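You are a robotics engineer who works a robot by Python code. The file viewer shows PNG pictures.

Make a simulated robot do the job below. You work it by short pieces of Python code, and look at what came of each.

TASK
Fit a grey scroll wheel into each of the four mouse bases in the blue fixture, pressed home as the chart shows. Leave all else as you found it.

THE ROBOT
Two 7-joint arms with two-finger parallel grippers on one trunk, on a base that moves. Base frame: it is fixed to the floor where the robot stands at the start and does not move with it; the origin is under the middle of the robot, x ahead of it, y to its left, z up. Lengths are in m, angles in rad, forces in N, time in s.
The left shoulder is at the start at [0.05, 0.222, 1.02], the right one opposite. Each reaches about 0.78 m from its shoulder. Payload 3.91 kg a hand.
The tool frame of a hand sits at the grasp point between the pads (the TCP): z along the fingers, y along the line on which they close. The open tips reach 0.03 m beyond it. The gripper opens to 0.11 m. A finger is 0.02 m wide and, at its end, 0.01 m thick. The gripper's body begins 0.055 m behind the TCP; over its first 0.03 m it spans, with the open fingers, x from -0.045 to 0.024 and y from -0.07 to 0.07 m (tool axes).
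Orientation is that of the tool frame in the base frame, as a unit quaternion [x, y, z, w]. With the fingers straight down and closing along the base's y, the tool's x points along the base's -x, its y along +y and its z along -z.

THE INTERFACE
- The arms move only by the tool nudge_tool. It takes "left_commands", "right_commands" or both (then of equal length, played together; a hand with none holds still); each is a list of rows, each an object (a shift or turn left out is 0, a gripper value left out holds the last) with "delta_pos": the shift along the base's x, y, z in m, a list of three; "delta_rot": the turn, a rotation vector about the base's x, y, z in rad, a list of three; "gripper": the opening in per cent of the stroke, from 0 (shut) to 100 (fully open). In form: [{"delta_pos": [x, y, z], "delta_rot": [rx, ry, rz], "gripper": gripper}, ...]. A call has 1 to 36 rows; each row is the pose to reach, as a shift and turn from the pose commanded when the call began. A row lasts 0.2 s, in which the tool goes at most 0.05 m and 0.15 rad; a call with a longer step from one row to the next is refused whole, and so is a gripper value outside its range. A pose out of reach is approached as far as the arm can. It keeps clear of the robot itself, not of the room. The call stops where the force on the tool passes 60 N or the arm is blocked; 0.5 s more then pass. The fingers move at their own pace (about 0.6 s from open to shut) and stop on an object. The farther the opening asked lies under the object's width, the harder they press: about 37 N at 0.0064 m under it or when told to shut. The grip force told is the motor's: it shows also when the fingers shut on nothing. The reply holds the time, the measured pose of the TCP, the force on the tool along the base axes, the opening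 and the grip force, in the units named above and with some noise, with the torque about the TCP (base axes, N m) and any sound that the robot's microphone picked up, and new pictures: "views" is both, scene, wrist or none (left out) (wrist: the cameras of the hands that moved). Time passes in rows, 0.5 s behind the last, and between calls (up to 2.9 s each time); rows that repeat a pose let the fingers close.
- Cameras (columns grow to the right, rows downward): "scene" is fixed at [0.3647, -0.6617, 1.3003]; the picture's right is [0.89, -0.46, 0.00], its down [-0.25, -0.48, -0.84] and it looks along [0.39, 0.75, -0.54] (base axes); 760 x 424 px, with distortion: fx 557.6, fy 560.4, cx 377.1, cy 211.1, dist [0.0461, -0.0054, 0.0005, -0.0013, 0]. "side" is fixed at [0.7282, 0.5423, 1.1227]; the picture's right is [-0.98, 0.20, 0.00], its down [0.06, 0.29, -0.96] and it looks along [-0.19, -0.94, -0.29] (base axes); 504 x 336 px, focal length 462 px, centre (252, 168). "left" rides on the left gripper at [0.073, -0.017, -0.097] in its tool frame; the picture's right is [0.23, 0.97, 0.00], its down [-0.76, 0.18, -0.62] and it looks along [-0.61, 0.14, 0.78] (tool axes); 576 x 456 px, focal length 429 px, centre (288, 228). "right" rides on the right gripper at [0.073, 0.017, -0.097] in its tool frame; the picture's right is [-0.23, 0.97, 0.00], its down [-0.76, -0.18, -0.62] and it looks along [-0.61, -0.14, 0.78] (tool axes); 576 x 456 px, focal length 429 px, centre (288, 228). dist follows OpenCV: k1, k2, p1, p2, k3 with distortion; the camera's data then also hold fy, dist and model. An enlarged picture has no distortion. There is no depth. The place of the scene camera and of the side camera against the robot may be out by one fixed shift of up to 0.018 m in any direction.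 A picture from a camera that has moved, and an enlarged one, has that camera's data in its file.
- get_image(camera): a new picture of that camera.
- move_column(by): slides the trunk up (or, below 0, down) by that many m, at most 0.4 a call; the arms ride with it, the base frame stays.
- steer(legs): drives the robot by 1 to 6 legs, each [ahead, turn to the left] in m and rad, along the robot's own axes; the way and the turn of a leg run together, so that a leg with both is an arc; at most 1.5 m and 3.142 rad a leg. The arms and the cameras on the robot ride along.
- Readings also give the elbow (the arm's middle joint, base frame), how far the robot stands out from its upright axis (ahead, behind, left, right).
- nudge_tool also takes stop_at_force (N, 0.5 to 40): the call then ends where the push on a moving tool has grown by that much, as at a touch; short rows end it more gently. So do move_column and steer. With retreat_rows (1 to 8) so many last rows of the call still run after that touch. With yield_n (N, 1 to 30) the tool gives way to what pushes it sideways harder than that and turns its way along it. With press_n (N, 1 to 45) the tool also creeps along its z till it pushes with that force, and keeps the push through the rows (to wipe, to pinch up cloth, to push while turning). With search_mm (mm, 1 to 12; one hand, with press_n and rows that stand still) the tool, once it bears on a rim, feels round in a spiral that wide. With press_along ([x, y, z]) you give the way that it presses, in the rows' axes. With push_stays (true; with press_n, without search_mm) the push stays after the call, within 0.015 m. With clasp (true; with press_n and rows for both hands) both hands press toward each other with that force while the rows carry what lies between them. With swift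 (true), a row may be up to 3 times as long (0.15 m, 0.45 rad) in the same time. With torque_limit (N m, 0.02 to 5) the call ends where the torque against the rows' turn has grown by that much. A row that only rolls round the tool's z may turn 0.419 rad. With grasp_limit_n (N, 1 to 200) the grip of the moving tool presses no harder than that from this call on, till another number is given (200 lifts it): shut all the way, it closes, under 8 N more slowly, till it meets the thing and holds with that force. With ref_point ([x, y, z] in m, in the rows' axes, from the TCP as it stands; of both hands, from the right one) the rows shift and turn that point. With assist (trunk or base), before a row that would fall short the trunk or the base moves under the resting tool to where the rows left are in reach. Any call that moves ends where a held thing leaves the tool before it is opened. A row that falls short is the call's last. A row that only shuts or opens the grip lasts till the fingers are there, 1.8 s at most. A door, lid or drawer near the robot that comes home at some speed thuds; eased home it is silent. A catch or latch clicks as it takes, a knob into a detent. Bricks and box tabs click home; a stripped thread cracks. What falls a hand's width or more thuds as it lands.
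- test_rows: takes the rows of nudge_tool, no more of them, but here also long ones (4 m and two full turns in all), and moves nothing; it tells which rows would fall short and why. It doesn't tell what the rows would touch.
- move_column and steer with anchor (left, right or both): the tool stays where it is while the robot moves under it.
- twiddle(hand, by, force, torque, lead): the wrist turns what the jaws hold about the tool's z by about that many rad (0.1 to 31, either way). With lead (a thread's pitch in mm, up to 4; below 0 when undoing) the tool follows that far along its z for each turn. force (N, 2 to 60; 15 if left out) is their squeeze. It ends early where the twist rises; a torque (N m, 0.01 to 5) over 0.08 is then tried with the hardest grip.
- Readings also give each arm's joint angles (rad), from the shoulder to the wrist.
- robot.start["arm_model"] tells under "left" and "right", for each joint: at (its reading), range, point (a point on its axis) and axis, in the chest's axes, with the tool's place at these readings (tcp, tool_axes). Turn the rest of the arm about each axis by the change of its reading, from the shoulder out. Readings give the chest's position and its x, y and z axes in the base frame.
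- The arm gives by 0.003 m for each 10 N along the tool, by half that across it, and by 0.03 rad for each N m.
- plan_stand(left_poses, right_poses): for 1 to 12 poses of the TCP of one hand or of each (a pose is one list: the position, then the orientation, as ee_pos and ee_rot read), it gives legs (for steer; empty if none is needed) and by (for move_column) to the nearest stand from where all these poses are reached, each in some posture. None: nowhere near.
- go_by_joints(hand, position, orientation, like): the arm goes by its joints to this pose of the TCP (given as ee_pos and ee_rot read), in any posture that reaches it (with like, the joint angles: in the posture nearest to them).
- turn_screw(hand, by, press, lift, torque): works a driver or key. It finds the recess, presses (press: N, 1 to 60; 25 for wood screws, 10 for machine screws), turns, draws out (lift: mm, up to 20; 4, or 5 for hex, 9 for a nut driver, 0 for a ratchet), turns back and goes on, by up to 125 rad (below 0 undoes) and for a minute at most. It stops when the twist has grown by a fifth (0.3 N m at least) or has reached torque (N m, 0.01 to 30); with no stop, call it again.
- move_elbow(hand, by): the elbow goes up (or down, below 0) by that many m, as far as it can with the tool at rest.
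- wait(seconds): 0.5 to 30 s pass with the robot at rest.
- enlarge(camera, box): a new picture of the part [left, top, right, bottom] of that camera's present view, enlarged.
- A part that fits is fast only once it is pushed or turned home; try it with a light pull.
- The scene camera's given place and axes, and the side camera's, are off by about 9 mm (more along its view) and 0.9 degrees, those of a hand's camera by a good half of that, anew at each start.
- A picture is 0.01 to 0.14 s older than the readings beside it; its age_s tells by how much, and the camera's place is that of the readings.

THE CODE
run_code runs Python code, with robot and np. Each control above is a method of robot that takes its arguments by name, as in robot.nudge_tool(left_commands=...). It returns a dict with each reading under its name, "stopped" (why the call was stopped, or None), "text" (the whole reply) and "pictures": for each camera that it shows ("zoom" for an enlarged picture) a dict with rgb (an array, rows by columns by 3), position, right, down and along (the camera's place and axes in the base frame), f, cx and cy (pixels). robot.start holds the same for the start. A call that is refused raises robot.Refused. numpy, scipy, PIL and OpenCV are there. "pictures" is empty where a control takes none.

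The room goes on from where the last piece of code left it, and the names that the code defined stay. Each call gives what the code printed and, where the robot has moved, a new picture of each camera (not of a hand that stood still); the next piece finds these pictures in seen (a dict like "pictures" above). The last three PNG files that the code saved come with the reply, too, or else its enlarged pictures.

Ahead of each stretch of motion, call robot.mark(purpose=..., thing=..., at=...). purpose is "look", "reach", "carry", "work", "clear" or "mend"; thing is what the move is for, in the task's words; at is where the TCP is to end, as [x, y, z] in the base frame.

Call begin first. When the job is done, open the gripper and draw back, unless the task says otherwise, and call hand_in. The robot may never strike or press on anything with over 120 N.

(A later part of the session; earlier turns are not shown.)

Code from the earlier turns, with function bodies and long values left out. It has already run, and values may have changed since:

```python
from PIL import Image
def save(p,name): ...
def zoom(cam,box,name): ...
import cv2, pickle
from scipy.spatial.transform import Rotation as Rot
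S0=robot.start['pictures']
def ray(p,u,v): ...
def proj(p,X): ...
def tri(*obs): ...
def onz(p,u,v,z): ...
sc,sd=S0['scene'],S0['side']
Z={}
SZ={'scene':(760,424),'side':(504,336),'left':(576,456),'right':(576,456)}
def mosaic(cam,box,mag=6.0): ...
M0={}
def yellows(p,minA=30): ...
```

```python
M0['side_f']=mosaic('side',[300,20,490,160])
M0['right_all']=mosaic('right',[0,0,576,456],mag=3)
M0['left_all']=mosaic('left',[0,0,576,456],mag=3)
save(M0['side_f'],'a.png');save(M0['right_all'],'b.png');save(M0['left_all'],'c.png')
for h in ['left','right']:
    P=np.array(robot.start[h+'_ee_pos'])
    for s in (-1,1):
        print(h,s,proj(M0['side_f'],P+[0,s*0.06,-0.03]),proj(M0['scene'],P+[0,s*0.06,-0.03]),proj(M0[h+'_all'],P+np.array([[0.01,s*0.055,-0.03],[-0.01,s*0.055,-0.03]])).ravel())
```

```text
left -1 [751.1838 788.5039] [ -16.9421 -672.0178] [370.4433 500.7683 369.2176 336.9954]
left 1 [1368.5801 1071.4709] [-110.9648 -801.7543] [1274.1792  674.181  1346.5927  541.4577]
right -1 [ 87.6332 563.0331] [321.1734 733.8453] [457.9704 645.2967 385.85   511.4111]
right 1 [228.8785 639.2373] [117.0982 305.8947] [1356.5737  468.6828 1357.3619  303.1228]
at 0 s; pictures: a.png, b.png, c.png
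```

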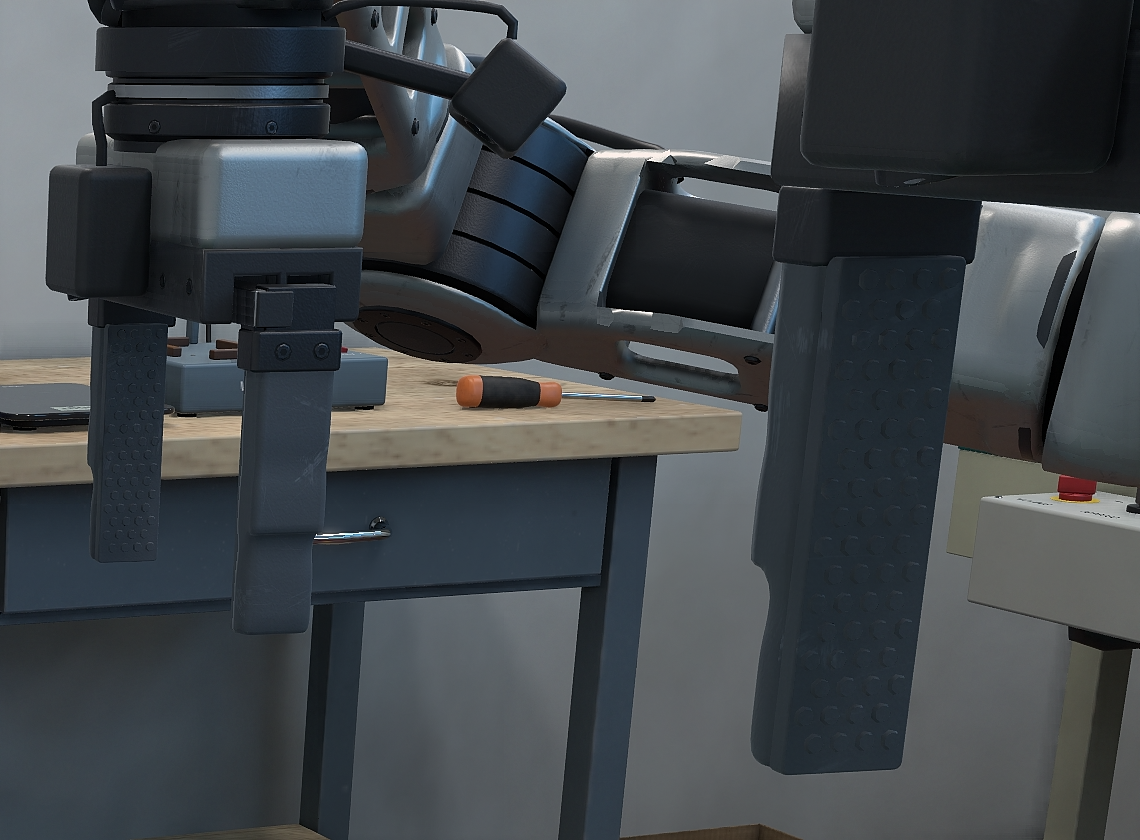

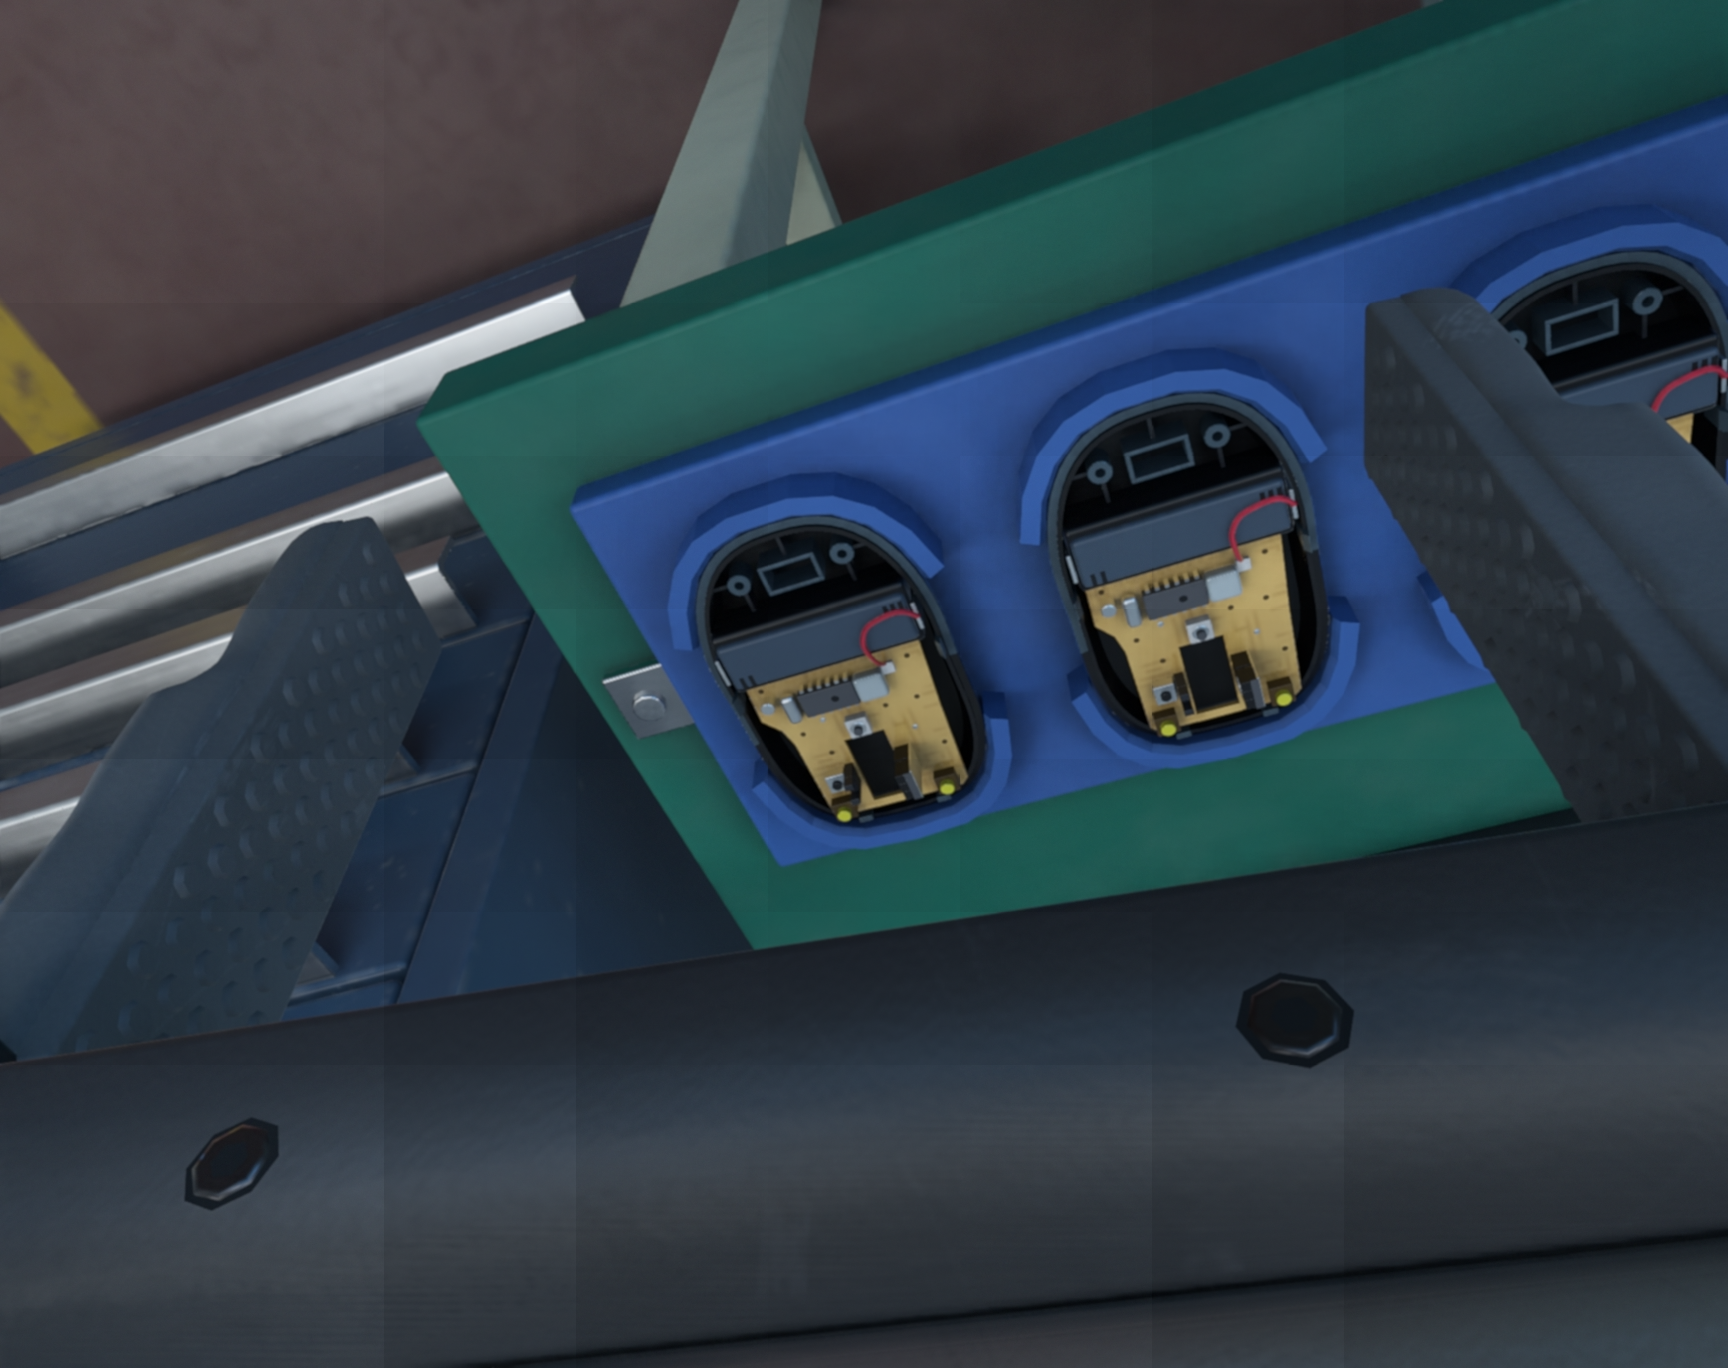

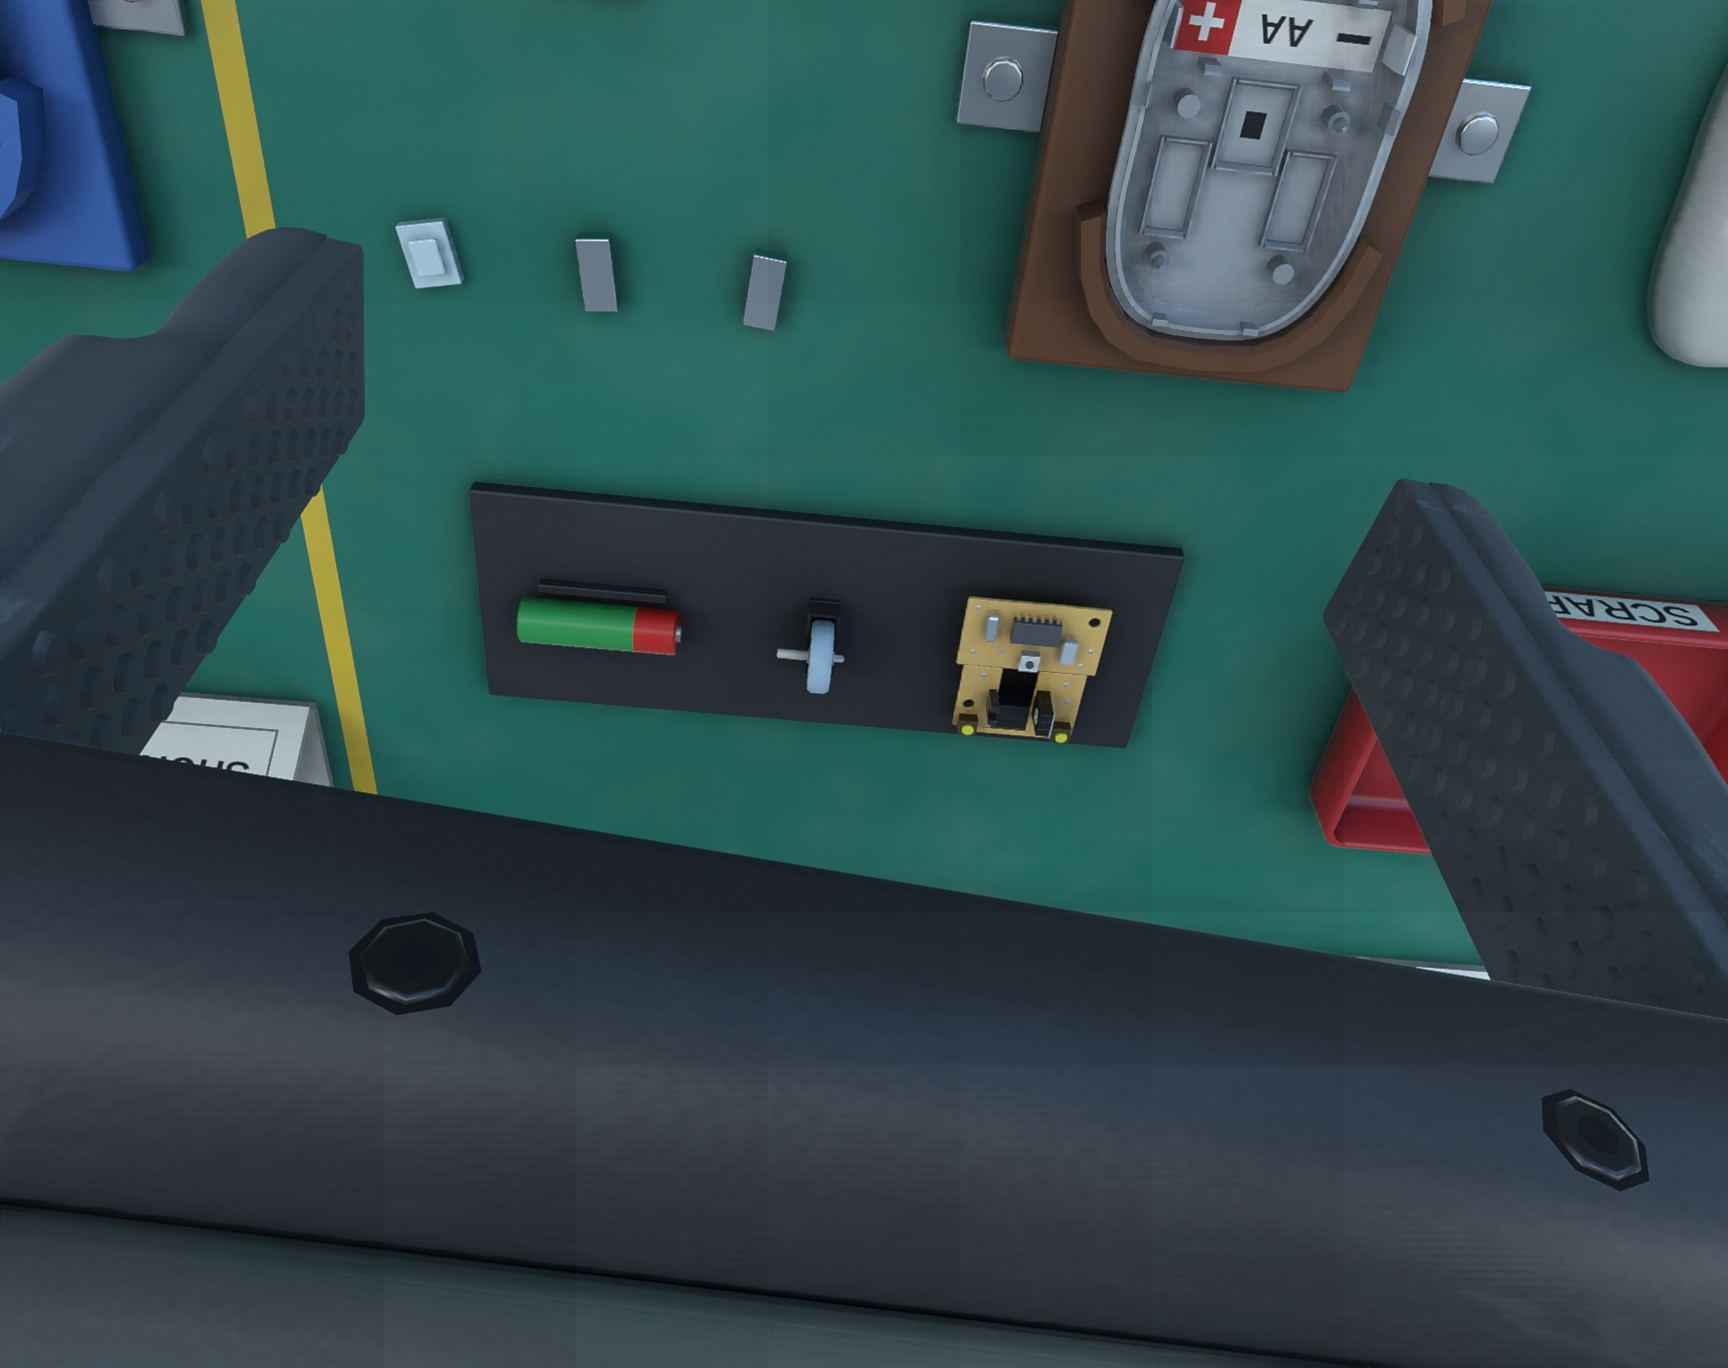

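```python
from scipy.optimize import least_squares
def darkblob(p,u,v,r=8):
    g=p['rgb'].astype(float)[...,:2].mean(2)
    for it in range(3):
        u0,v0=int(round(u)),int(round(v)); w=g[v0-r:v0+r+1,u0-r:u0+r+1]
        yy,xx=np.mgrid[-r:r+1,-r:r+1]; mk=xx**2+yy**2<=r*r
        bg=np.percentile(w[mk],70); lo=w[xx**2+yy**2<=(r*0.6)**2].min()
        a=np.clip((bg-w)/(bg-lo+1e-6)-0.3,0,None)*mk
        n,l=cv2.connectedComponents((a>0).astype(np.uint8))
        best=min(range(1,n),key=lambda i:(xx[l==i]**2+yy[l==i]**2).min())
        a=a*(l==best)
        u=u0+(a*xx).sum()/a.sum(); v=v0+(a*yy).sum()/a.sum()
    return u,v
OBS=[] # (view, point, u, v, sigma px)
def add(view,b,d,s=1.0,ref=7):
    for k,(u,v) in d.items():
        if k in 'ABCDEFG' and ref:
            u2,v2=darkblob(VIEWS[view]['p'],u,v,ref)
            if np.hypot(u2-u,v2-v)>3: print('moved',view,b,k,u2-u,v2-v); continue
            u,v=u2,v2
        OBS.append((view,(b,k),u,v,s))
R0=Rot.from_quat([0,1,0,0]).as_matrix()
PR0=np.array([0.4352,-0.2318,0.9943]); PL0=np.array([0.4973,0.2456,1.0468])
VIEWS={'sc0':dict(cam='scene',p=M0['scene']),'sd0':dict(cam='side',p=M0['side']),'sdf':dict(cam='side',p=M0['side_f']),
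 'r0':dict(cam='right',p=M0['right'],P=PR0,R=R0),'r0a':dict(cam='right',p=M0['right_all'],P=PR0,R=R0),'l0a':dict(cam='left',p=M0['left_all'],P=PL0,R=R0)}
add('sc0',4,dict(yL=(1162.2,860.5),yR=(1255.3,957),hole=(1151,907),A=(1104,890),B=(1031,939),C=(966,962),D=(1057,967),E=(1163,1008),F=(1140,1045),G=(1076,1103),chip=(1049,1010),bL=(825,1059),bR=(904,1157),sM=(1095,973),sR=(1206,978)))
add('sc0',3,dict(yL=(913,603.9),yR=(989.2,683.4),A=(856,635),B=(790,671),C=(731,690),D=(811,695),E=(904,728),F=(880,758),G=(818,806),chip=(800,728),bL=(594,771),bR=(658,851),hole=(897,641)))
add('sc0',2,dict(yL=(703.5,388.9),yR=(768.2,455.6),B=(590,448),D=(607,466),E=(689,495),F=(665,520),G=(606,560),chip=(590,493),bL=(403,532),bR=(456,598),hole=(686,419)))
add('sc0',1,dict(yL=(525.9,206.3),yR=(581.4,263.3),B=(417,258),D=(433,274),E=(507,299),F=(482,320),G=(426,354),chip=(415,296),hole=(507,231)))
add('r0',4,dict(yL=(814.5,1097.7),yR=(608.5,1152.4),A=(809,1003),B=(753.5,912),C=(733.5,831),D=(691,930),E=(583.5,1025),F=(526.5,988.5),G=(442,903),chip=(590,917),bL=(603.5,627),bR=(398,692),sM=(637,981),sR=(595,1092)),ref=10)
add('r0',3,dict(yL=(1488.3,919.2),yR=(1257,980.3),A=(1490,817),B=(1452,715),C=(1449,622.5),D=(1381.5,735),E=(1245.5,841.5),F=(1193,800.5),G=(1122.5,704.5),chip=(1286.5,717.5),bL=(1354,391),bR=(1120.5,465),sM=(1323,789),sR=(1252,914)),ref=10)
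add('r0',2,dict(bL=(2215,122)))
add('sd0',4,dict(yR=(544,81),yL=(572,112.5),bR=(778,75),bL=(810,102)),1.5)
add('sd0',3,dict(yR=(635,182.5),yL=(670,220.5),bR=(890,173),bL=(929,206)),1.5)
add('sd0',2,dict(yR=(748,308.5),yL=(791.4,355.5),bR=(1029,294),bL=(1077,335),chip=(909,309)),1.5)
add('sd0',1,dict(yR=(891.5,467),yL=(948,530),bR=(1204,445),bL=(1266,499),chip=(1075,473),A=(1007,550),B=(1077,534),D=(1059,515),sM=(1031,480)),1.0,ref=6)
# free points
OBS+= [('sd0',('f','fixc1'),880,700,5),('sc0',('f','fixc1'),575,169,5),('l0a',('f','fixc1'),135,270,4),
       ('sc0',('f','lens'),424,73,2),('l0a',('f','lens'),427,258,2),
       ('sc0',('f','bolt4'),1225,1289,2),('r0',('f','bolt4'),219,936,2)]
# known points
def kp(X): return ('k',tuple(X))
OBS+=[('sdf',kp(PR0+[0.01,-0.055,-0.03]),97,562,3),('sdf',kp(PR0+[-0.01,-0.055,-0.03]),157,560,3),
      ('sdf',kp(PR0+[0.0,0.064,-0.03]),273,634,4),
      ('sdf',kp(PL0+[0.01,-0.055,-0.03]),783,776,4),('sdf',kp(PL0+[-0.01,-0.055,-0.03]),902,769,4),
      ('sc0',kp(PR0+[0.0,-0.064,-0.029]),293,783,5),
      ('r0a',kp(PR0+[-0.01,0.055,-0.03]),1365,302,3),('r0a',kp(PR0+[0.01,0.055,-0.03]),1365,470,3),
      ('r0a',kp(PR0+[-0.01,-0.055,-0.03]),372,513,3),('r0a',kp(PR0+[0.01,-0.055,-0.03]),444,645,3),
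      ('l0a',kp(PL0+[-0.01,-0.055,-0.03]),363,245,3),('l0a',kp(PL0+[0.01,-0.055,-0.03]),364,420,3),
      ('l0a',kp(PL0+[-0.01,0.055,-0.03]),1401,475,3),('l0a',kp(PL0+[0.01,0.055,-0.03]),1321,617,3)]
def camR(p): return np.c_[p['right'],p['down'],p['along']]
def orth(M):
    u,s,vt=np.linalg.svd(M); return u@vt
HE={'right':(np.array([0.073,0.017,-0.097]),R0.T@orth(camR(S0['right']))),'left':(np.array([0.073,-0.017,-0.097]),R0.T@orth(camR(S0['left'])))}
def Rz(a): return Rot.from_rotvec([0,0,a]).as_matrix()
PAR={('cam',c):np.zeros(6) for c in SZ}
for b,y in zip((1,2,3,4),(0.0,-0.09,-0.18,-0.27)): PAR[('base',b)]=np.array([0.57-y*0.12,y,0.82,0.12])
def campose(par,view):
    V=VIEWS[view]; d=par[('cam',V['cam'])]; dR=Rot.from_rotvec(d[3:]).as_matrix()
    if V['cam'] in HE:
        t,Rc=HE[V['cam']]; e=par.get(('view',V.get('pose',view)),np.zeros(6)); Rt=Rot.from_rotvec(e[3:]).as_matrix()@V['R']
        return V['P']+e[:3]+Rt@(t+d[:3]), Rt@Rc@dR
    p=S0[V['cam']]; return p['position']+d[:3], orth(camR(p))@dR
def pt(par,key):
    a,k=key
    if a=='k': return np.array(k)
    if a=='f': return par[key]
    B=par[('base',a)]
    return B[:3]+(Rz(B[3])@par[('loc',k)] if k!='hole' else 0)
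def fixed(view,par=None):
    t,Rc=campose(par or PAR,view); p=dict(VIEWS[view]['p']); p.update(position=t,right=Rc[:,0],down=Rc[:,1],along=Rc[:,2]); return p
EXTRA=[]
def solve(verbose=True):
    for v,key,u,w,s in OBS:
        if key[0]=='f' and key not in PAR: PAR[key]=onz(fixed(v),u,w,0.81)
        if key[0] in (1,2,3,4) and key[1]!='hole' and ('loc',key[1]) not in PAR: PAR[('loc',key[1])]=np.zeros(3)
    keys=list(PAR); sizes=[len(PAR[k]) for k in keys]; idx=np.cumsum([0]+sizes)
    def un(x): return {k:x[idx[i]:idx[i+1]] for i,k in enumerate(keys)}
    def res(x):
        par=un(x); cp={v:campose(par,v) for v in VIEWS}; r=[]; cache={}
        for v,key,u,w,s in OBS:
            if key not in cache: cache[key]=pt(par,key)
            t,Rc=cp[v]; X=(cache[key]-t)@Rc; p=VIEWS[v]['p']
            r+=[(p['f']*X[0]/X[2]+p['cx']-u)/s,(p['f']*X[1]/X[2]+p['cy']-w)/s]
        for c in SZ:
            d=par[('cam',c)]; k=0.55 if c in HE else 1
            r+=list(d[:3]/(0.008*k))+list(d[3:]/(0.012*k))
        for k in par:
            if k[0]=='view': r+=list(par[k][:3]/0.0003)+list(par[k][3:]/0.001)
        zs=np.array([par[('base',b)][2] for b in (1,2,3,4)]); r+=list((zs-zs.mean())/0.00005)
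        zs=np.array([par[('loc',k)][2] for k in 'ABCDEFG']); r+=list((zs-zs.mean())/0.00003)
        r+=[(par[('loc','yL')][0]-par[('loc','yR')][0])/0.0001,(par[('loc','bL')][0]-par[('loc','bR')][0])/0.0001]
        r+=[(par[('loc','yL')][2]-par[('loc','yR')][2])/0.00005,(par[('loc','bL')][2]-par[('loc','bR')][2])/0.00005]
        for f in EXTRA: r+=list(f(par))
        return np.array(r)
    s=least_squares(res,np.concatenate([PAR[k] for k in keys]),x_scale=0.001,loss='soft_l1',f_scale=2,max_nfev=40)
    PAR.update(un(s.x)); global SIG; SIG=un(np.sqrt(np.diag(np.linalg.pinv(s.jac.T@s.jac))))
    rr=s.fun[:2*len(OBS)].reshape(-1,2); print('rms',np.sqrt((rr**2).mean()))
    for o,e in zip(OBS,rr):
        if np.abs(e).max()>2.2: print('  out',o[:2],e*o[4])
    if verbose:
        for k in keys: print(k,PAR[k],SIG[k])
solve()
```

```text
moved sc0 4 A -3.433169422958372 5.212561466642001
moved sc0 1 G 6.55414079960201 6.284287903385575
rms 8.963528641918955
  out ('sc0', (4, 'hole')) [-37.307   67.6567]
  out ('sc0', (3, 'hole')) [-36.2031  57.7818]
  out ('sc0', (2, 'hole')) [-35.8466  50.696 ]
  out ('sc0', (1, 'hole')) [-35.8589  45.323 ]
  out ('sd0', (2, 'chip')) [0.7764 3.5182]
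  out ('sd0', (1, 'bL')) [-2.3107 -0.7603]
  out ('sd0', ('f', 'fixc1')) [29.4893  2.3398]
  out ('sc0', ('f', 'fixc1')) [-23.2569   6.575 ]
  out ('l0a', ('f', 'fixc1')) [-19.9937 -20.0883]
  out ('l0a', ('f', 'lens')) [-59.2757  -1.5611]
  out ('r0', ('f', 'bolt4')) [-4.9087  1.8213]
  out ('sdf', ('k', (np.float64(0.4873), np.float64(0.19060000000000002), np.float64(1.0168)))) [11.4033  4.0394]
  out ('sc0', ('k', (np.float64(0.4352), np.float64(-0.2958), np.float64(0.9652999999999999)))) [-10.2712 -13.507 ]
  out ('r0a', ('k', (np.float64(0.42519999999999997), np.float64(-0.2868), np.float64(0.9642999999999999)))) [-4.9074  6.8114]
  out ('r0a', ('k', (np.float64(0.4452), np.float64(-0.2868), np.float64(0.9642999999999999)))) [-0.8915 11.7522]
  out ('l0a', ('k', (np.float64(0.5073), np.float64(0.19060000000000002), np.float64(1.0168)))) [6.5805 7.151 ]
('cam', 'scene') [ 0.0062 -0.003   0.0048  0.0012 -0.0004 -0.0058] [0.002  0.0017 0.0026 0.0031 0.0029 0.0029]
('cam', 'side') [ 0.0106 -0.0006 -0.0024  0.0012 -0.0017  0.0056] [0.0033 0.0033 0.0018 0.0016 0.0026 0.0039]
('cam', 'left') [-0.0085 -0.0005  0.0018  0.0005 -0.0024 -0.0003] [0.0008 0.001  0.0007 0.0061 0.006  0.0033]
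('cam', 'right') [-0.0019  0.0005  0.002  -0.0008 -0.0032  0.0007] [0.0005 0.0005 0.0006 0.0034 0.003  0.0021]
('base', 1) [0.5531 0.0078 0.8244 0.1201] [0.0309 0.0745 0.0672 0.0056]
('base', 2) [ 0.5649 -0.0846  0.8244  0.1196] [0.0309 0.0745 0.0672 0.0051]
('base', 3) [ 0.5764 -0.1768  0.8244  0.1204] [0.0309 0.0745 0.0672 0.0045]
('base', 4) [ 0.5878 -0.2692  0.8244  0.1207] [0.0309 0.0745 0.0672 0.0045]
('loc', 'yL') [0.0238 0.0171 0.0028] [0.0393 0.0705 0.0672]
('loc', 'yR') [ 0.0238 -0.0136  0.0028] [0.0393 0.0705 0.0672]
('loc', 'B') [-0.0065  0.0186 -0.0026] [0.0393 0.0705 0.0672]
('loc', 'C') [-0.0204  0.0206 -0.0026] [0.0393 0.0705 0.0672]
('loc', 'D') [-0.0065  0.0097 -0.0026] [0.0393 0.0705 0.0672]
('loc', 'E') [ 0.0045 -0.0101 -0.0026] [0.0393 0.0705 0.0672]
('loc', 'F') [-0.0044 -0.015  -0.0026] [0.0393 0.0705 0.0672]
('loc', 'G') [-0.0223 -0.02   -0.0026] [0.0393 0.0705 0.0672]
('loc', 'chip') [-0.0158 -0.0012  0.0009] [0.0393 0.0705 0.0672]
('loc', 'bL') [-0.0549  0.0156 -0.0039] [0.0393 0.0705 0.0672]
('loc', 'bR') [-0.0549 -0.0121 -0.0039] [0.0393 0.0705 0.0672]
('loc', 'sM') [-0.0039  0.001   0.0018] [0.0393 0.0705 0.0672]
('loc', 'sR') [ 0.0134 -0.0117  0.0016] [0.0393 0.0705 0.0672]
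('loc', 'A') [ 0.0114  0.0206 -0.0026] [0.0393 0.0705 0.0672]
('f', 'fixc1') [0.5933 0.0639 0.8095] [0.0033 0.0023 0.0017]
('f', 'lens') [0.5799 0.1283 0.8101] [0.0017 0.0083 0.0055]
('f', 'bolt4') [ 0.5783 -0.3296  0.8067] [0.0011 0.0009 0.0012]
at 0 s; pictures: none, as the robot has not moved
```

```python
def solve(verbose=True,loss='linear',nf=30):
    for v,key,u,w,s in OBS:
        if key[0]=='f' and key not in PAR: PAR[key]=onz(fixed(v),u,w,0.81)
        if key[0] in (1,2,3,4) and key[1]!='hole' and ('loc',key[1]) not in PAR: PAR[('loc',key[1])]=np.zeros(3)
    keys=list(PAR); sizes=[len(PAR[k]) for k in keys]; idx=np.cumsum([0]+sizes)
    def un(x): return {k:x[idx[i]:idx[i+1]] for i,k in enumerate(keys)}
    def res(x):
        par=un(x); cp={v:campose(par,v) for v in VIEWS}; r=[]; cache={}
        for v,key,u,w,s in OBS:
            if key not in cache: cache[key]=pt(par,key)
            t,Rc=cp[v]; X=(cache[key]-t)@Rc; p=VIEWS[v]['p']
            r+=[(p['f']*X[0]/X[2]+p['cx']-u)/s,(p['f']*X[1]/X[2]+p['cy']-w)/s]
        for c in SZ:
            d=par[('cam',c)]; k=0.55 if c in HE else 1
            r+=list(d[:3]/(0.008*k))+list(d[3:]/(0.012*k))
        for k in par:
            if k[0]=='view': r+=list(par[k][:3]/0.0003)+list(par[k][3:]/0.001)
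        zs=np.array([par[('base',b)][2] for b in (1,2,3,4)]); r+=list((zs-zs.mean())/0.00005)
        zs=np.array([par[('loc',k)][2] for k in 'ABCDEFG']); r+=list((zs-zs.mean())/0.00003)
        r+=[(par[('loc','yL')][0]-par[('loc','yR')][0])/0.0001,(par[('loc','bL')][0]-par[('loc','bR')][0])/0.0001]
        r+=[(par[('loc','yL')][2]-par[('loc','yR')][2])/0.00005,(par[('loc','bL')][2]-par[('loc','bR')][2])/0.00005]
        for f in EXTRA: r+=list(f(par))
        return np.array(r)
    x=np.concatenate([PAR[k] for k in keys])
    for it in range(nf):
        r0=res(x); J=np.array([(res(x+1e-6*e)-r0)/1e-6 for e in np.eye(len(x))]).T
        w=np.ones(len(r0)) if loss=='linear' else (1+(r0/2)**2)**-0.25
        H=(J*w[:,None]).T@(J*w[:,None])+np.eye(len(x))*100
        dx=-np.linalg.solve(H,J.T@(w*w*r0)); x=x+dx
        if np.abs(dx).max()<3e-5: break
    PAR.update(un(x)); global SIG; SIG=un(np.sqrt(np.diag(np.linalg.inv(H))))
    rr=res(x)[:2*len(OBS)].reshape(-1,2); print('rms',np.sqrt((rr**2).mean()),it)
    for o,e in zip(OBS,rr):
        if np.abs(e).max()>2.2: print('  out',o[0],o[1][0],np.array(o[1][1]),e*o[4])
    if verbose:
        for k in keys: print(k,PAR[k],SIG[k])
def Rz(a):
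    c,s=np.cos(a),np.sin(a); return np.array([[c,-s,0],[s,c,0],[0,0,1]])
solve()
print(M0['left_all']['position'],M0['left_all']['f'],M0['left_all']['cx'],M0['left_all']['cy'],M0['right_all']['f'],M0['right_all']['cx'],M0['right_all']['cy'])
```

```text
rms 0.378194537001484 2
  out sd0 2 chip [0.7623 3.3743]
('cam', 'scene') [ 0.005  -0.0042  0.0076  0.0027 -0.0014 -0.0107] [0.0016 0.0013 0.0022 0.0027 0.0022 0.0025]
('cam', 'side') [ 0.01    0.0019 -0.0054  0.0064 -0.0025  0.0006] [0.0026 0.0025 0.0013 0.0013 0.002  0.0032]
('cam', 'left') [-0.0085  0.0008  0.0026 -0.0014 -0.0081 -0.0056] [0.0006 0.0008 0.0005 0.0045 0.0047 0.0026]
('cam', 'right') [-0.0016 -0.0003 -0.      0.0009  0.0032 -0.0038] [0.0004 0.0005 0.0004 0.0029 0.0026 0.0015]
('base', 1) [0.5648 0.0182 0.8305 0.127 ] [0.001  0.0011 0.0011 0.005 ]
('base', 2) [ 0.5767 -0.0745  0.8305  0.1289] [0.0009 0.001  0.0011 0.0046]
('base', 3) [ 0.5886 -0.1671  0.8305  0.1289] [0.0009 0.0009 0.0011 0.004 ]
('base', 4) [ 0.6006 -0.2596  0.8305  0.1291] [0.0009 0.0009 0.0011 0.004 ]
('loc', 'yL') [ 0.0105  0.0107 -0.0022] [0.0005 0.0008 0.0007]
('loc', 'yR') [ 0.0105 -0.0201 -0.0022] [0.0005 0.0008 0.0007]
('loc', 'B') [-0.0198  0.0122 -0.0076] [0.0005 0.0008 0.0007]
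('loc', 'C') [-0.0338  0.0142 -0.0076] [0.0005 0.0008 0.0007]
('loc', 'D') [-0.0198  0.0033 -0.0076] [0.0005 0.0008 0.0007]
('loc', 'E') [-0.0089 -0.0166 -0.0076] [0.0005 0.0008 0.0007]
('loc', 'F') [-0.0179 -0.0215 -0.0076] [0.0005 0.0008 0.0007]
('loc', 'G') [-0.0358 -0.0265 -0.0076] [0.0005 0.0008 0.0007]
('loc', 'chip') [-0.0292 -0.0077 -0.0041] [0.0005 0.0008 0.0008]
('loc', 'bL') [-0.0685  0.0092 -0.0088] [0.0005 0.0008 0.0008]
('loc', 'bR') [-0.0685 -0.0186 -0.0088] [0.0005 0.0008 0.0008]
('loc', 'sM') [-0.0173 -0.0055 -0.0032] [0.0005 0.0008 0.0008]
('loc', 'sR') [ 0.     -0.0183 -0.0035] [0.0005 0.0008 0.0008]
('loc', 'A') [-0.0019  0.0142 -0.0076] [0.0005 0.0008 0.0007]
('f', 'fixc1') [0.5989 0.0672 0.8113] [0.0012 0.0013 0.0013]
('f', 'lens') [0.5802 0.1411 0.8054] [0.0011 0.0011 0.0012]
('f', 'bolt4') [ 0.5797 -0.328   0.8064] [0.0009 0.0007 0.001 ]
[0.4233 0.2279 1.1438] 1286.5 864.0 684.0 1286.5 864.0 684.0
at 0 s; pictures: none, as the robot has not moved
```

```python
from PIL import ImageDraw
def crop(p,u,v,w,h,k=5,gamma=0.6,name=None,pts=None,lines=None,grid=True):
    u0,v0=int(u-w/2),int(v-h/2)
    im=np.array(Image.fromarray(p['rgb']).crop((u0,v0,u0+w,v0+h)))
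    im=(255*(im/255.)**gamma).astype(np.uint8)
    im=Image.fromarray(cv2.resize(im,None,fx=k,fy=k,interpolation=cv2.INTER_CUBIC)); d=ImageDraw.Draw(im)
    T=lambda a,b:((a-u0+0.5)*k,(b-v0+0.5)*k)
    st=10 if k>=4 else (20 if k>=2 else 50)
    if grid:
        for a in range((u0//st+1)*st,u0+w,st):
            x=T(a,0)[0]; d.line([x,0,x,8],fill=(255,0,0)); d.text((x-10,10),str(a),fill=(255,255,0))
        for b in range((v0//st+1)*st,v0+h,st):
            y=T(0,b)[1]; d.line([0,y,8,y],fill=(255,0,0)); d.text((10,y-5),str(b),fill=(255,255,0))
    for q in (pts if pts is not None else []):
        x,y=T(*q); d.ellipse([x-2,y-2,x+2,y+2],fill=(255,0,0))
    for L in (lines or []):
        d.line([T(*q) for q in L],fill=(255,0,0),width=1)
    if name: im.save(name)
    print('crop origin',u0,v0,'k',k)
    return im
crop(M0['scene'],1180,930,220,170,6,0.5,'a.png')
crop(M0['side'],970,500,200,120,7,0.5,'b.png')
crop(M0['right'],1360,880,320,260,4,0.5,'c.png');
```

```text
crop origin 1070 845 k 6
crop origin 870 440 k 7
crop origin 1200 750 k 4
at 0 s; pictures: a.png, b.png, c.png
```

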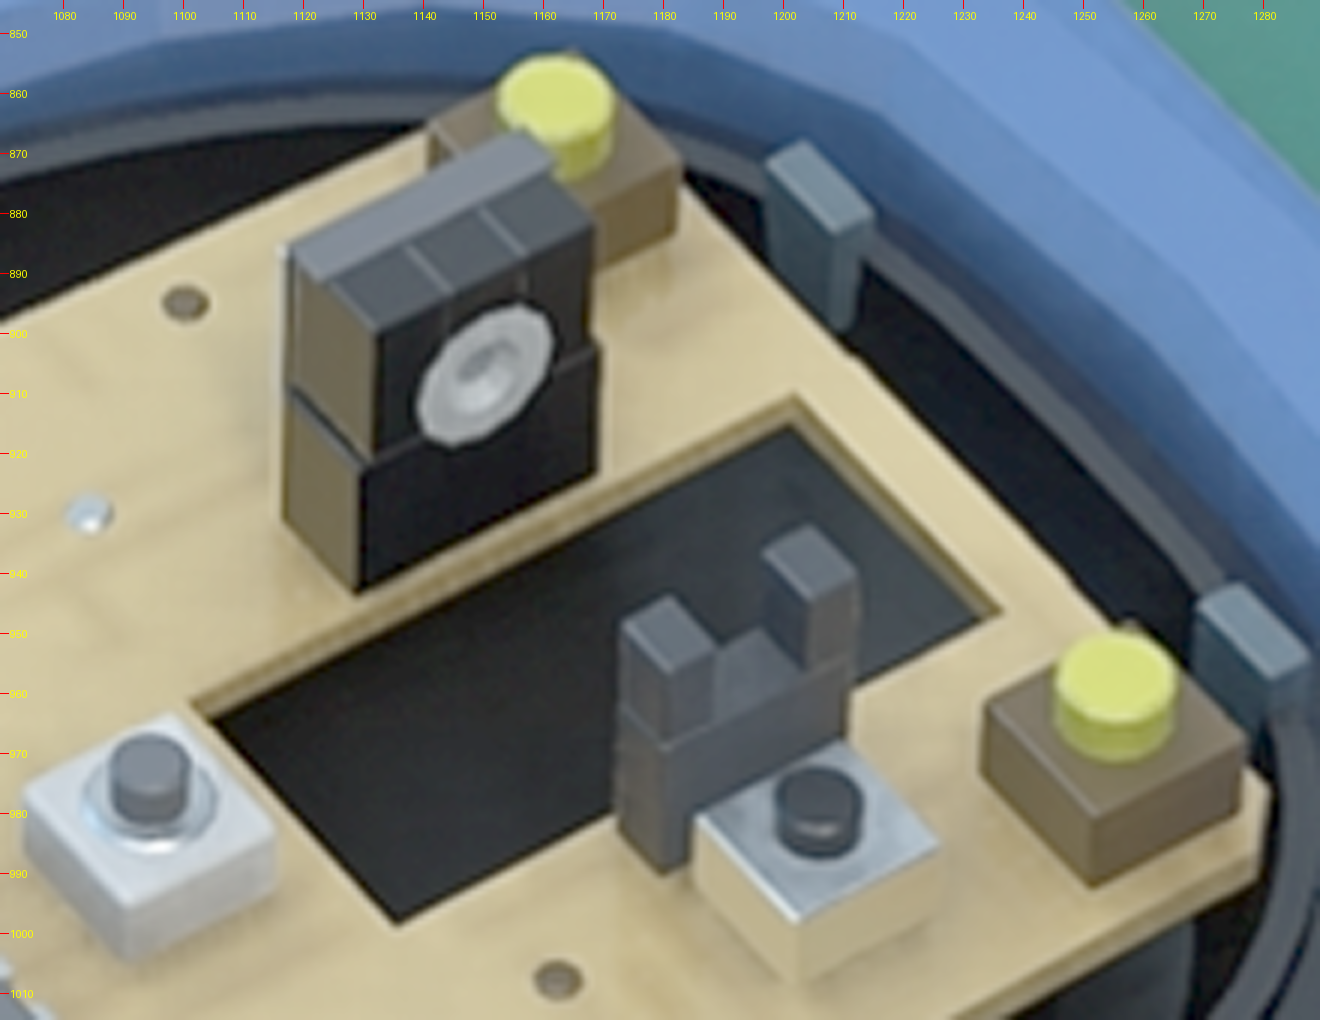

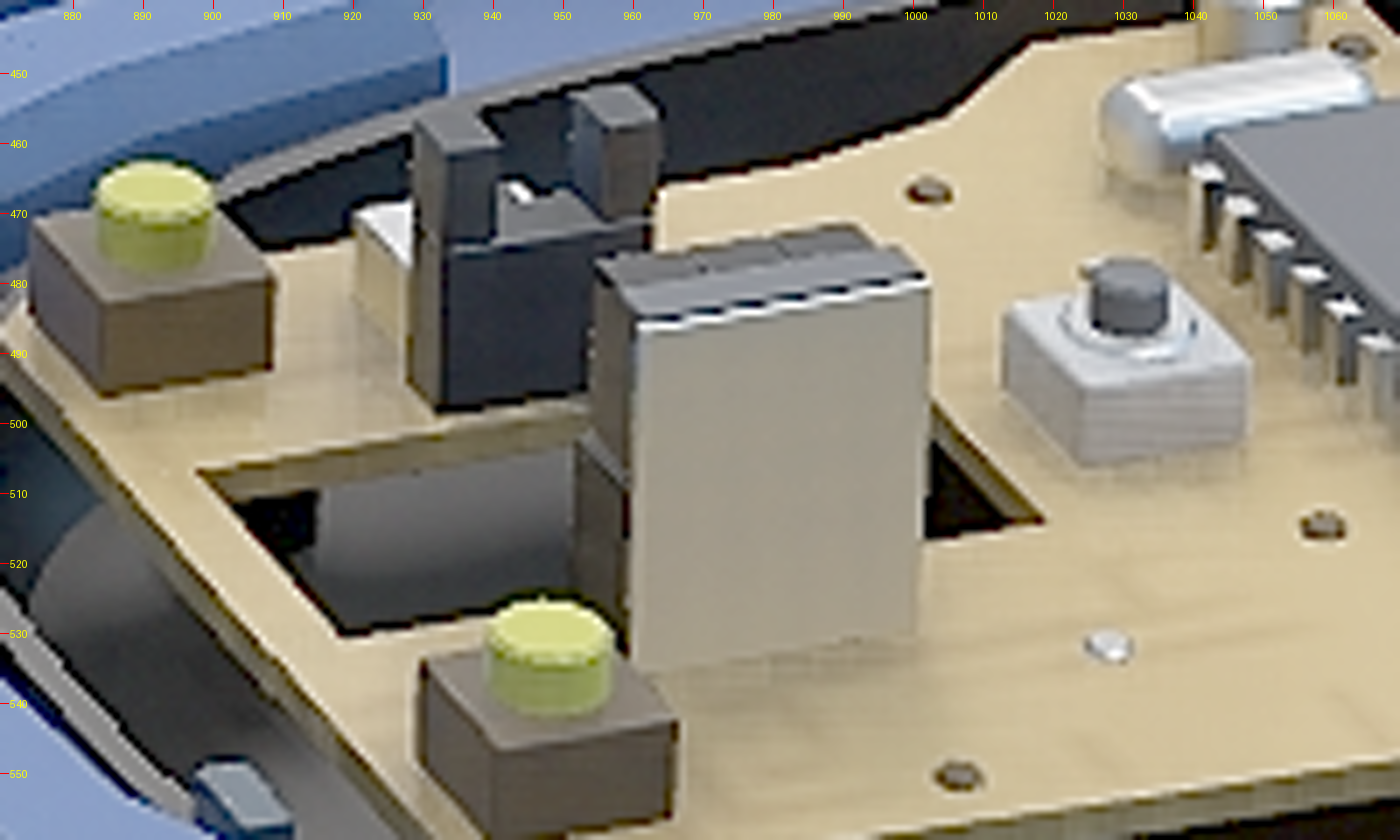

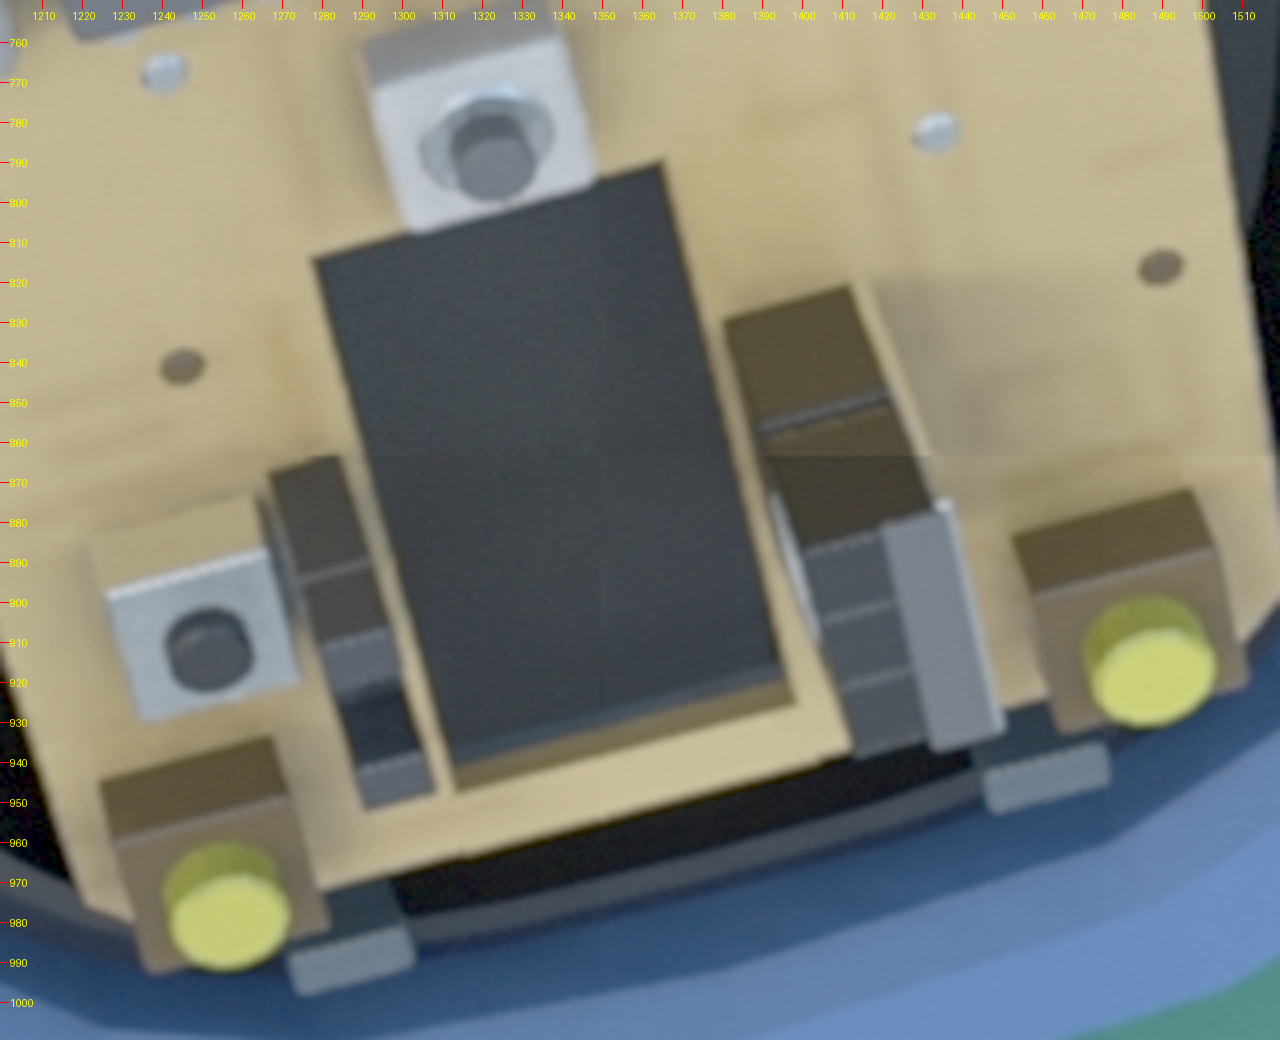

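```python
def addc(view,b,o,k,d,s=1.0):
    for n,(X,Y) in d.items(): OBS.append((view,(b,n),o[0]+X/k-0.5,o[1]+Y/k-0.5,s))
OBS[:]=[o for o in OBS if o[1]!=(4,'hole')]
addc('sc0',4,(1070,845),6,dict(slRL=(188,702),slFL=(795,392),slFR=(1003,610),slRR=(398,927),eTR=(376,331),eTF=(595,222),eBR=(356,596),fRL=(620,622),fRR=(668,674),fFL=(810,523),fFR=(857,574),hole=(485,376),A=(185,303)))
addc('r0',3,(1200,750),4,dict(slRR=(311,258),slRL=(663,159),slFL=(797,703),slFR=(456,793),eTR=(805,548),eTF=(855,759),eBR=(723,319),fRR=(321,646),fRL=(390,628),fFL=(435,792),fFR=(365,811)))
addc('sd0',1,(870,440),7,dict(slFR=(194,470),slFL=(340,637),slRL=(1047,521),eTF=(594,260),eTR=(856,224),fRL=(660,121),fRR=(635,84),fFL=(440,155),fFR=(413,117),E=(929,191)))
EXTRA.append(lambda par:[(par[('loc','eTR')][1]+par[('loc','eTF')][1]-0.0002)/0.0002])
solve(verbose=False)
for k in PAR:
    if k[0] in('loc','base'): print(k,PAR[k])
a=crop(M0['scene'],1560,635,140,140,5,0.6); b=crop(M0['scene'],1258,385,140,140,5,0.6)
im=Image.new('RGB',(1400,700));im.paste(a,(0,0));im.paste(b,(700,0));im.save('a.png')
crop(M0['side'],340,500,200,240,5,0.6,'b.png');
M0['left_w']=mosaic('left',[225,180,321,256]); crop(M0['left_w'],288,228,240,240,4,0.7,'c.png');
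```

```text
rms 1.596231491934366 3
  out sc0 4 E [-3.551   0.2792]
  out sc0 3 E [-2.9171  0.4562]
  out sc0 2 E [-2.819   0.3156]
  out sc0 1 E [-3.7893  0.5789]
  out r0 4 E [-2.1283 -2.242 ]
  out r0 3 E [-1.2948 -2.9998]
  out sd0 1 yR [ 2.2023 -1.133 ]
  out sd0 1 bR [2.8384 0.1512]
  out sd0 1 A [ 0.895  -3.2843]
  out sd0 1 B [ 0.8886 -2.507 ]
  out sd0 1 D [ 1.5012 -2.3496]
  out sd0 1 E [-20.6432  12.2293]
('base', 1) [0.5645 0.0183 0.8287 0.1124]
('base', 2) [ 0.5764 -0.0742  0.8287  0.1287]
('base', 3) [ 0.5883 -0.1669  0.8287  0.13  ]
('base', 4) [ 0.6001 -0.2596  0.8287  0.1314]
('loc', 'yL') [ 0.0106  0.0104 -0.0022]
('loc', 'yR') [ 0.0106 -0.0204 -0.0022]
('loc', 'B') [-0.02    0.0119 -0.0071]
('loc', 'C') [-0.034   0.014  -0.0071]
('loc', 'D') [-0.02    0.003  -0.0071]
('loc', 'E') [-0.0099 -0.0169 -0.007 ]
('loc', 'F') [-0.0181 -0.0219 -0.0071]
('loc', 'G') [-0.0361 -0.0268 -0.0071]
('loc', 'chip') [-0.0293 -0.0079 -0.0038]
('loc', 'bL') [-0.0687  0.0091 -0.0082]
('loc', 'bR') [-0.0687 -0.0187 -0.0082]
('loc', 'sM') [-0.0172 -0.0058 -0.0031]
('loc', 'sR') [-0.     -0.0186 -0.0034]
('loc', 'A') [-0.0021  0.0139 -0.0071]
('loc', 'slRL') [-0.0117 -0.0004 -0.0077]
('loc', 'slFL') [ 0.0127 -0.0004 -0.008 ]
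('loc', 'slFR') [ 0.0127 -0.012  -0.008 ]
('loc', 'slRR') [-0.0117 -0.012  -0.0077]
('loc', 'eTR') [-0.0042  0.0001  0.0041]
('loc', 'eTF') [0.0047 0.0001 0.0043]
('loc', 'eBR') [-0.0048  0.0002 -0.0075]
('loc', 'fRL') [-0.0035 -0.0128  0.0017]
('loc', 'fRR') [-0.0036 -0.0152  0.0017]
('loc', 'fFL') [ 0.004  -0.0128  0.0015]
('loc', 'fFR') [ 0.004  -0.0152  0.0016]
crop origin 1490 565 k 5
crop origin 1188 315 k 5
crop origin 240 380 k 5
crop origin 168 108 k 4
at 0 s; pictures: a.png, b.png, c.png
```

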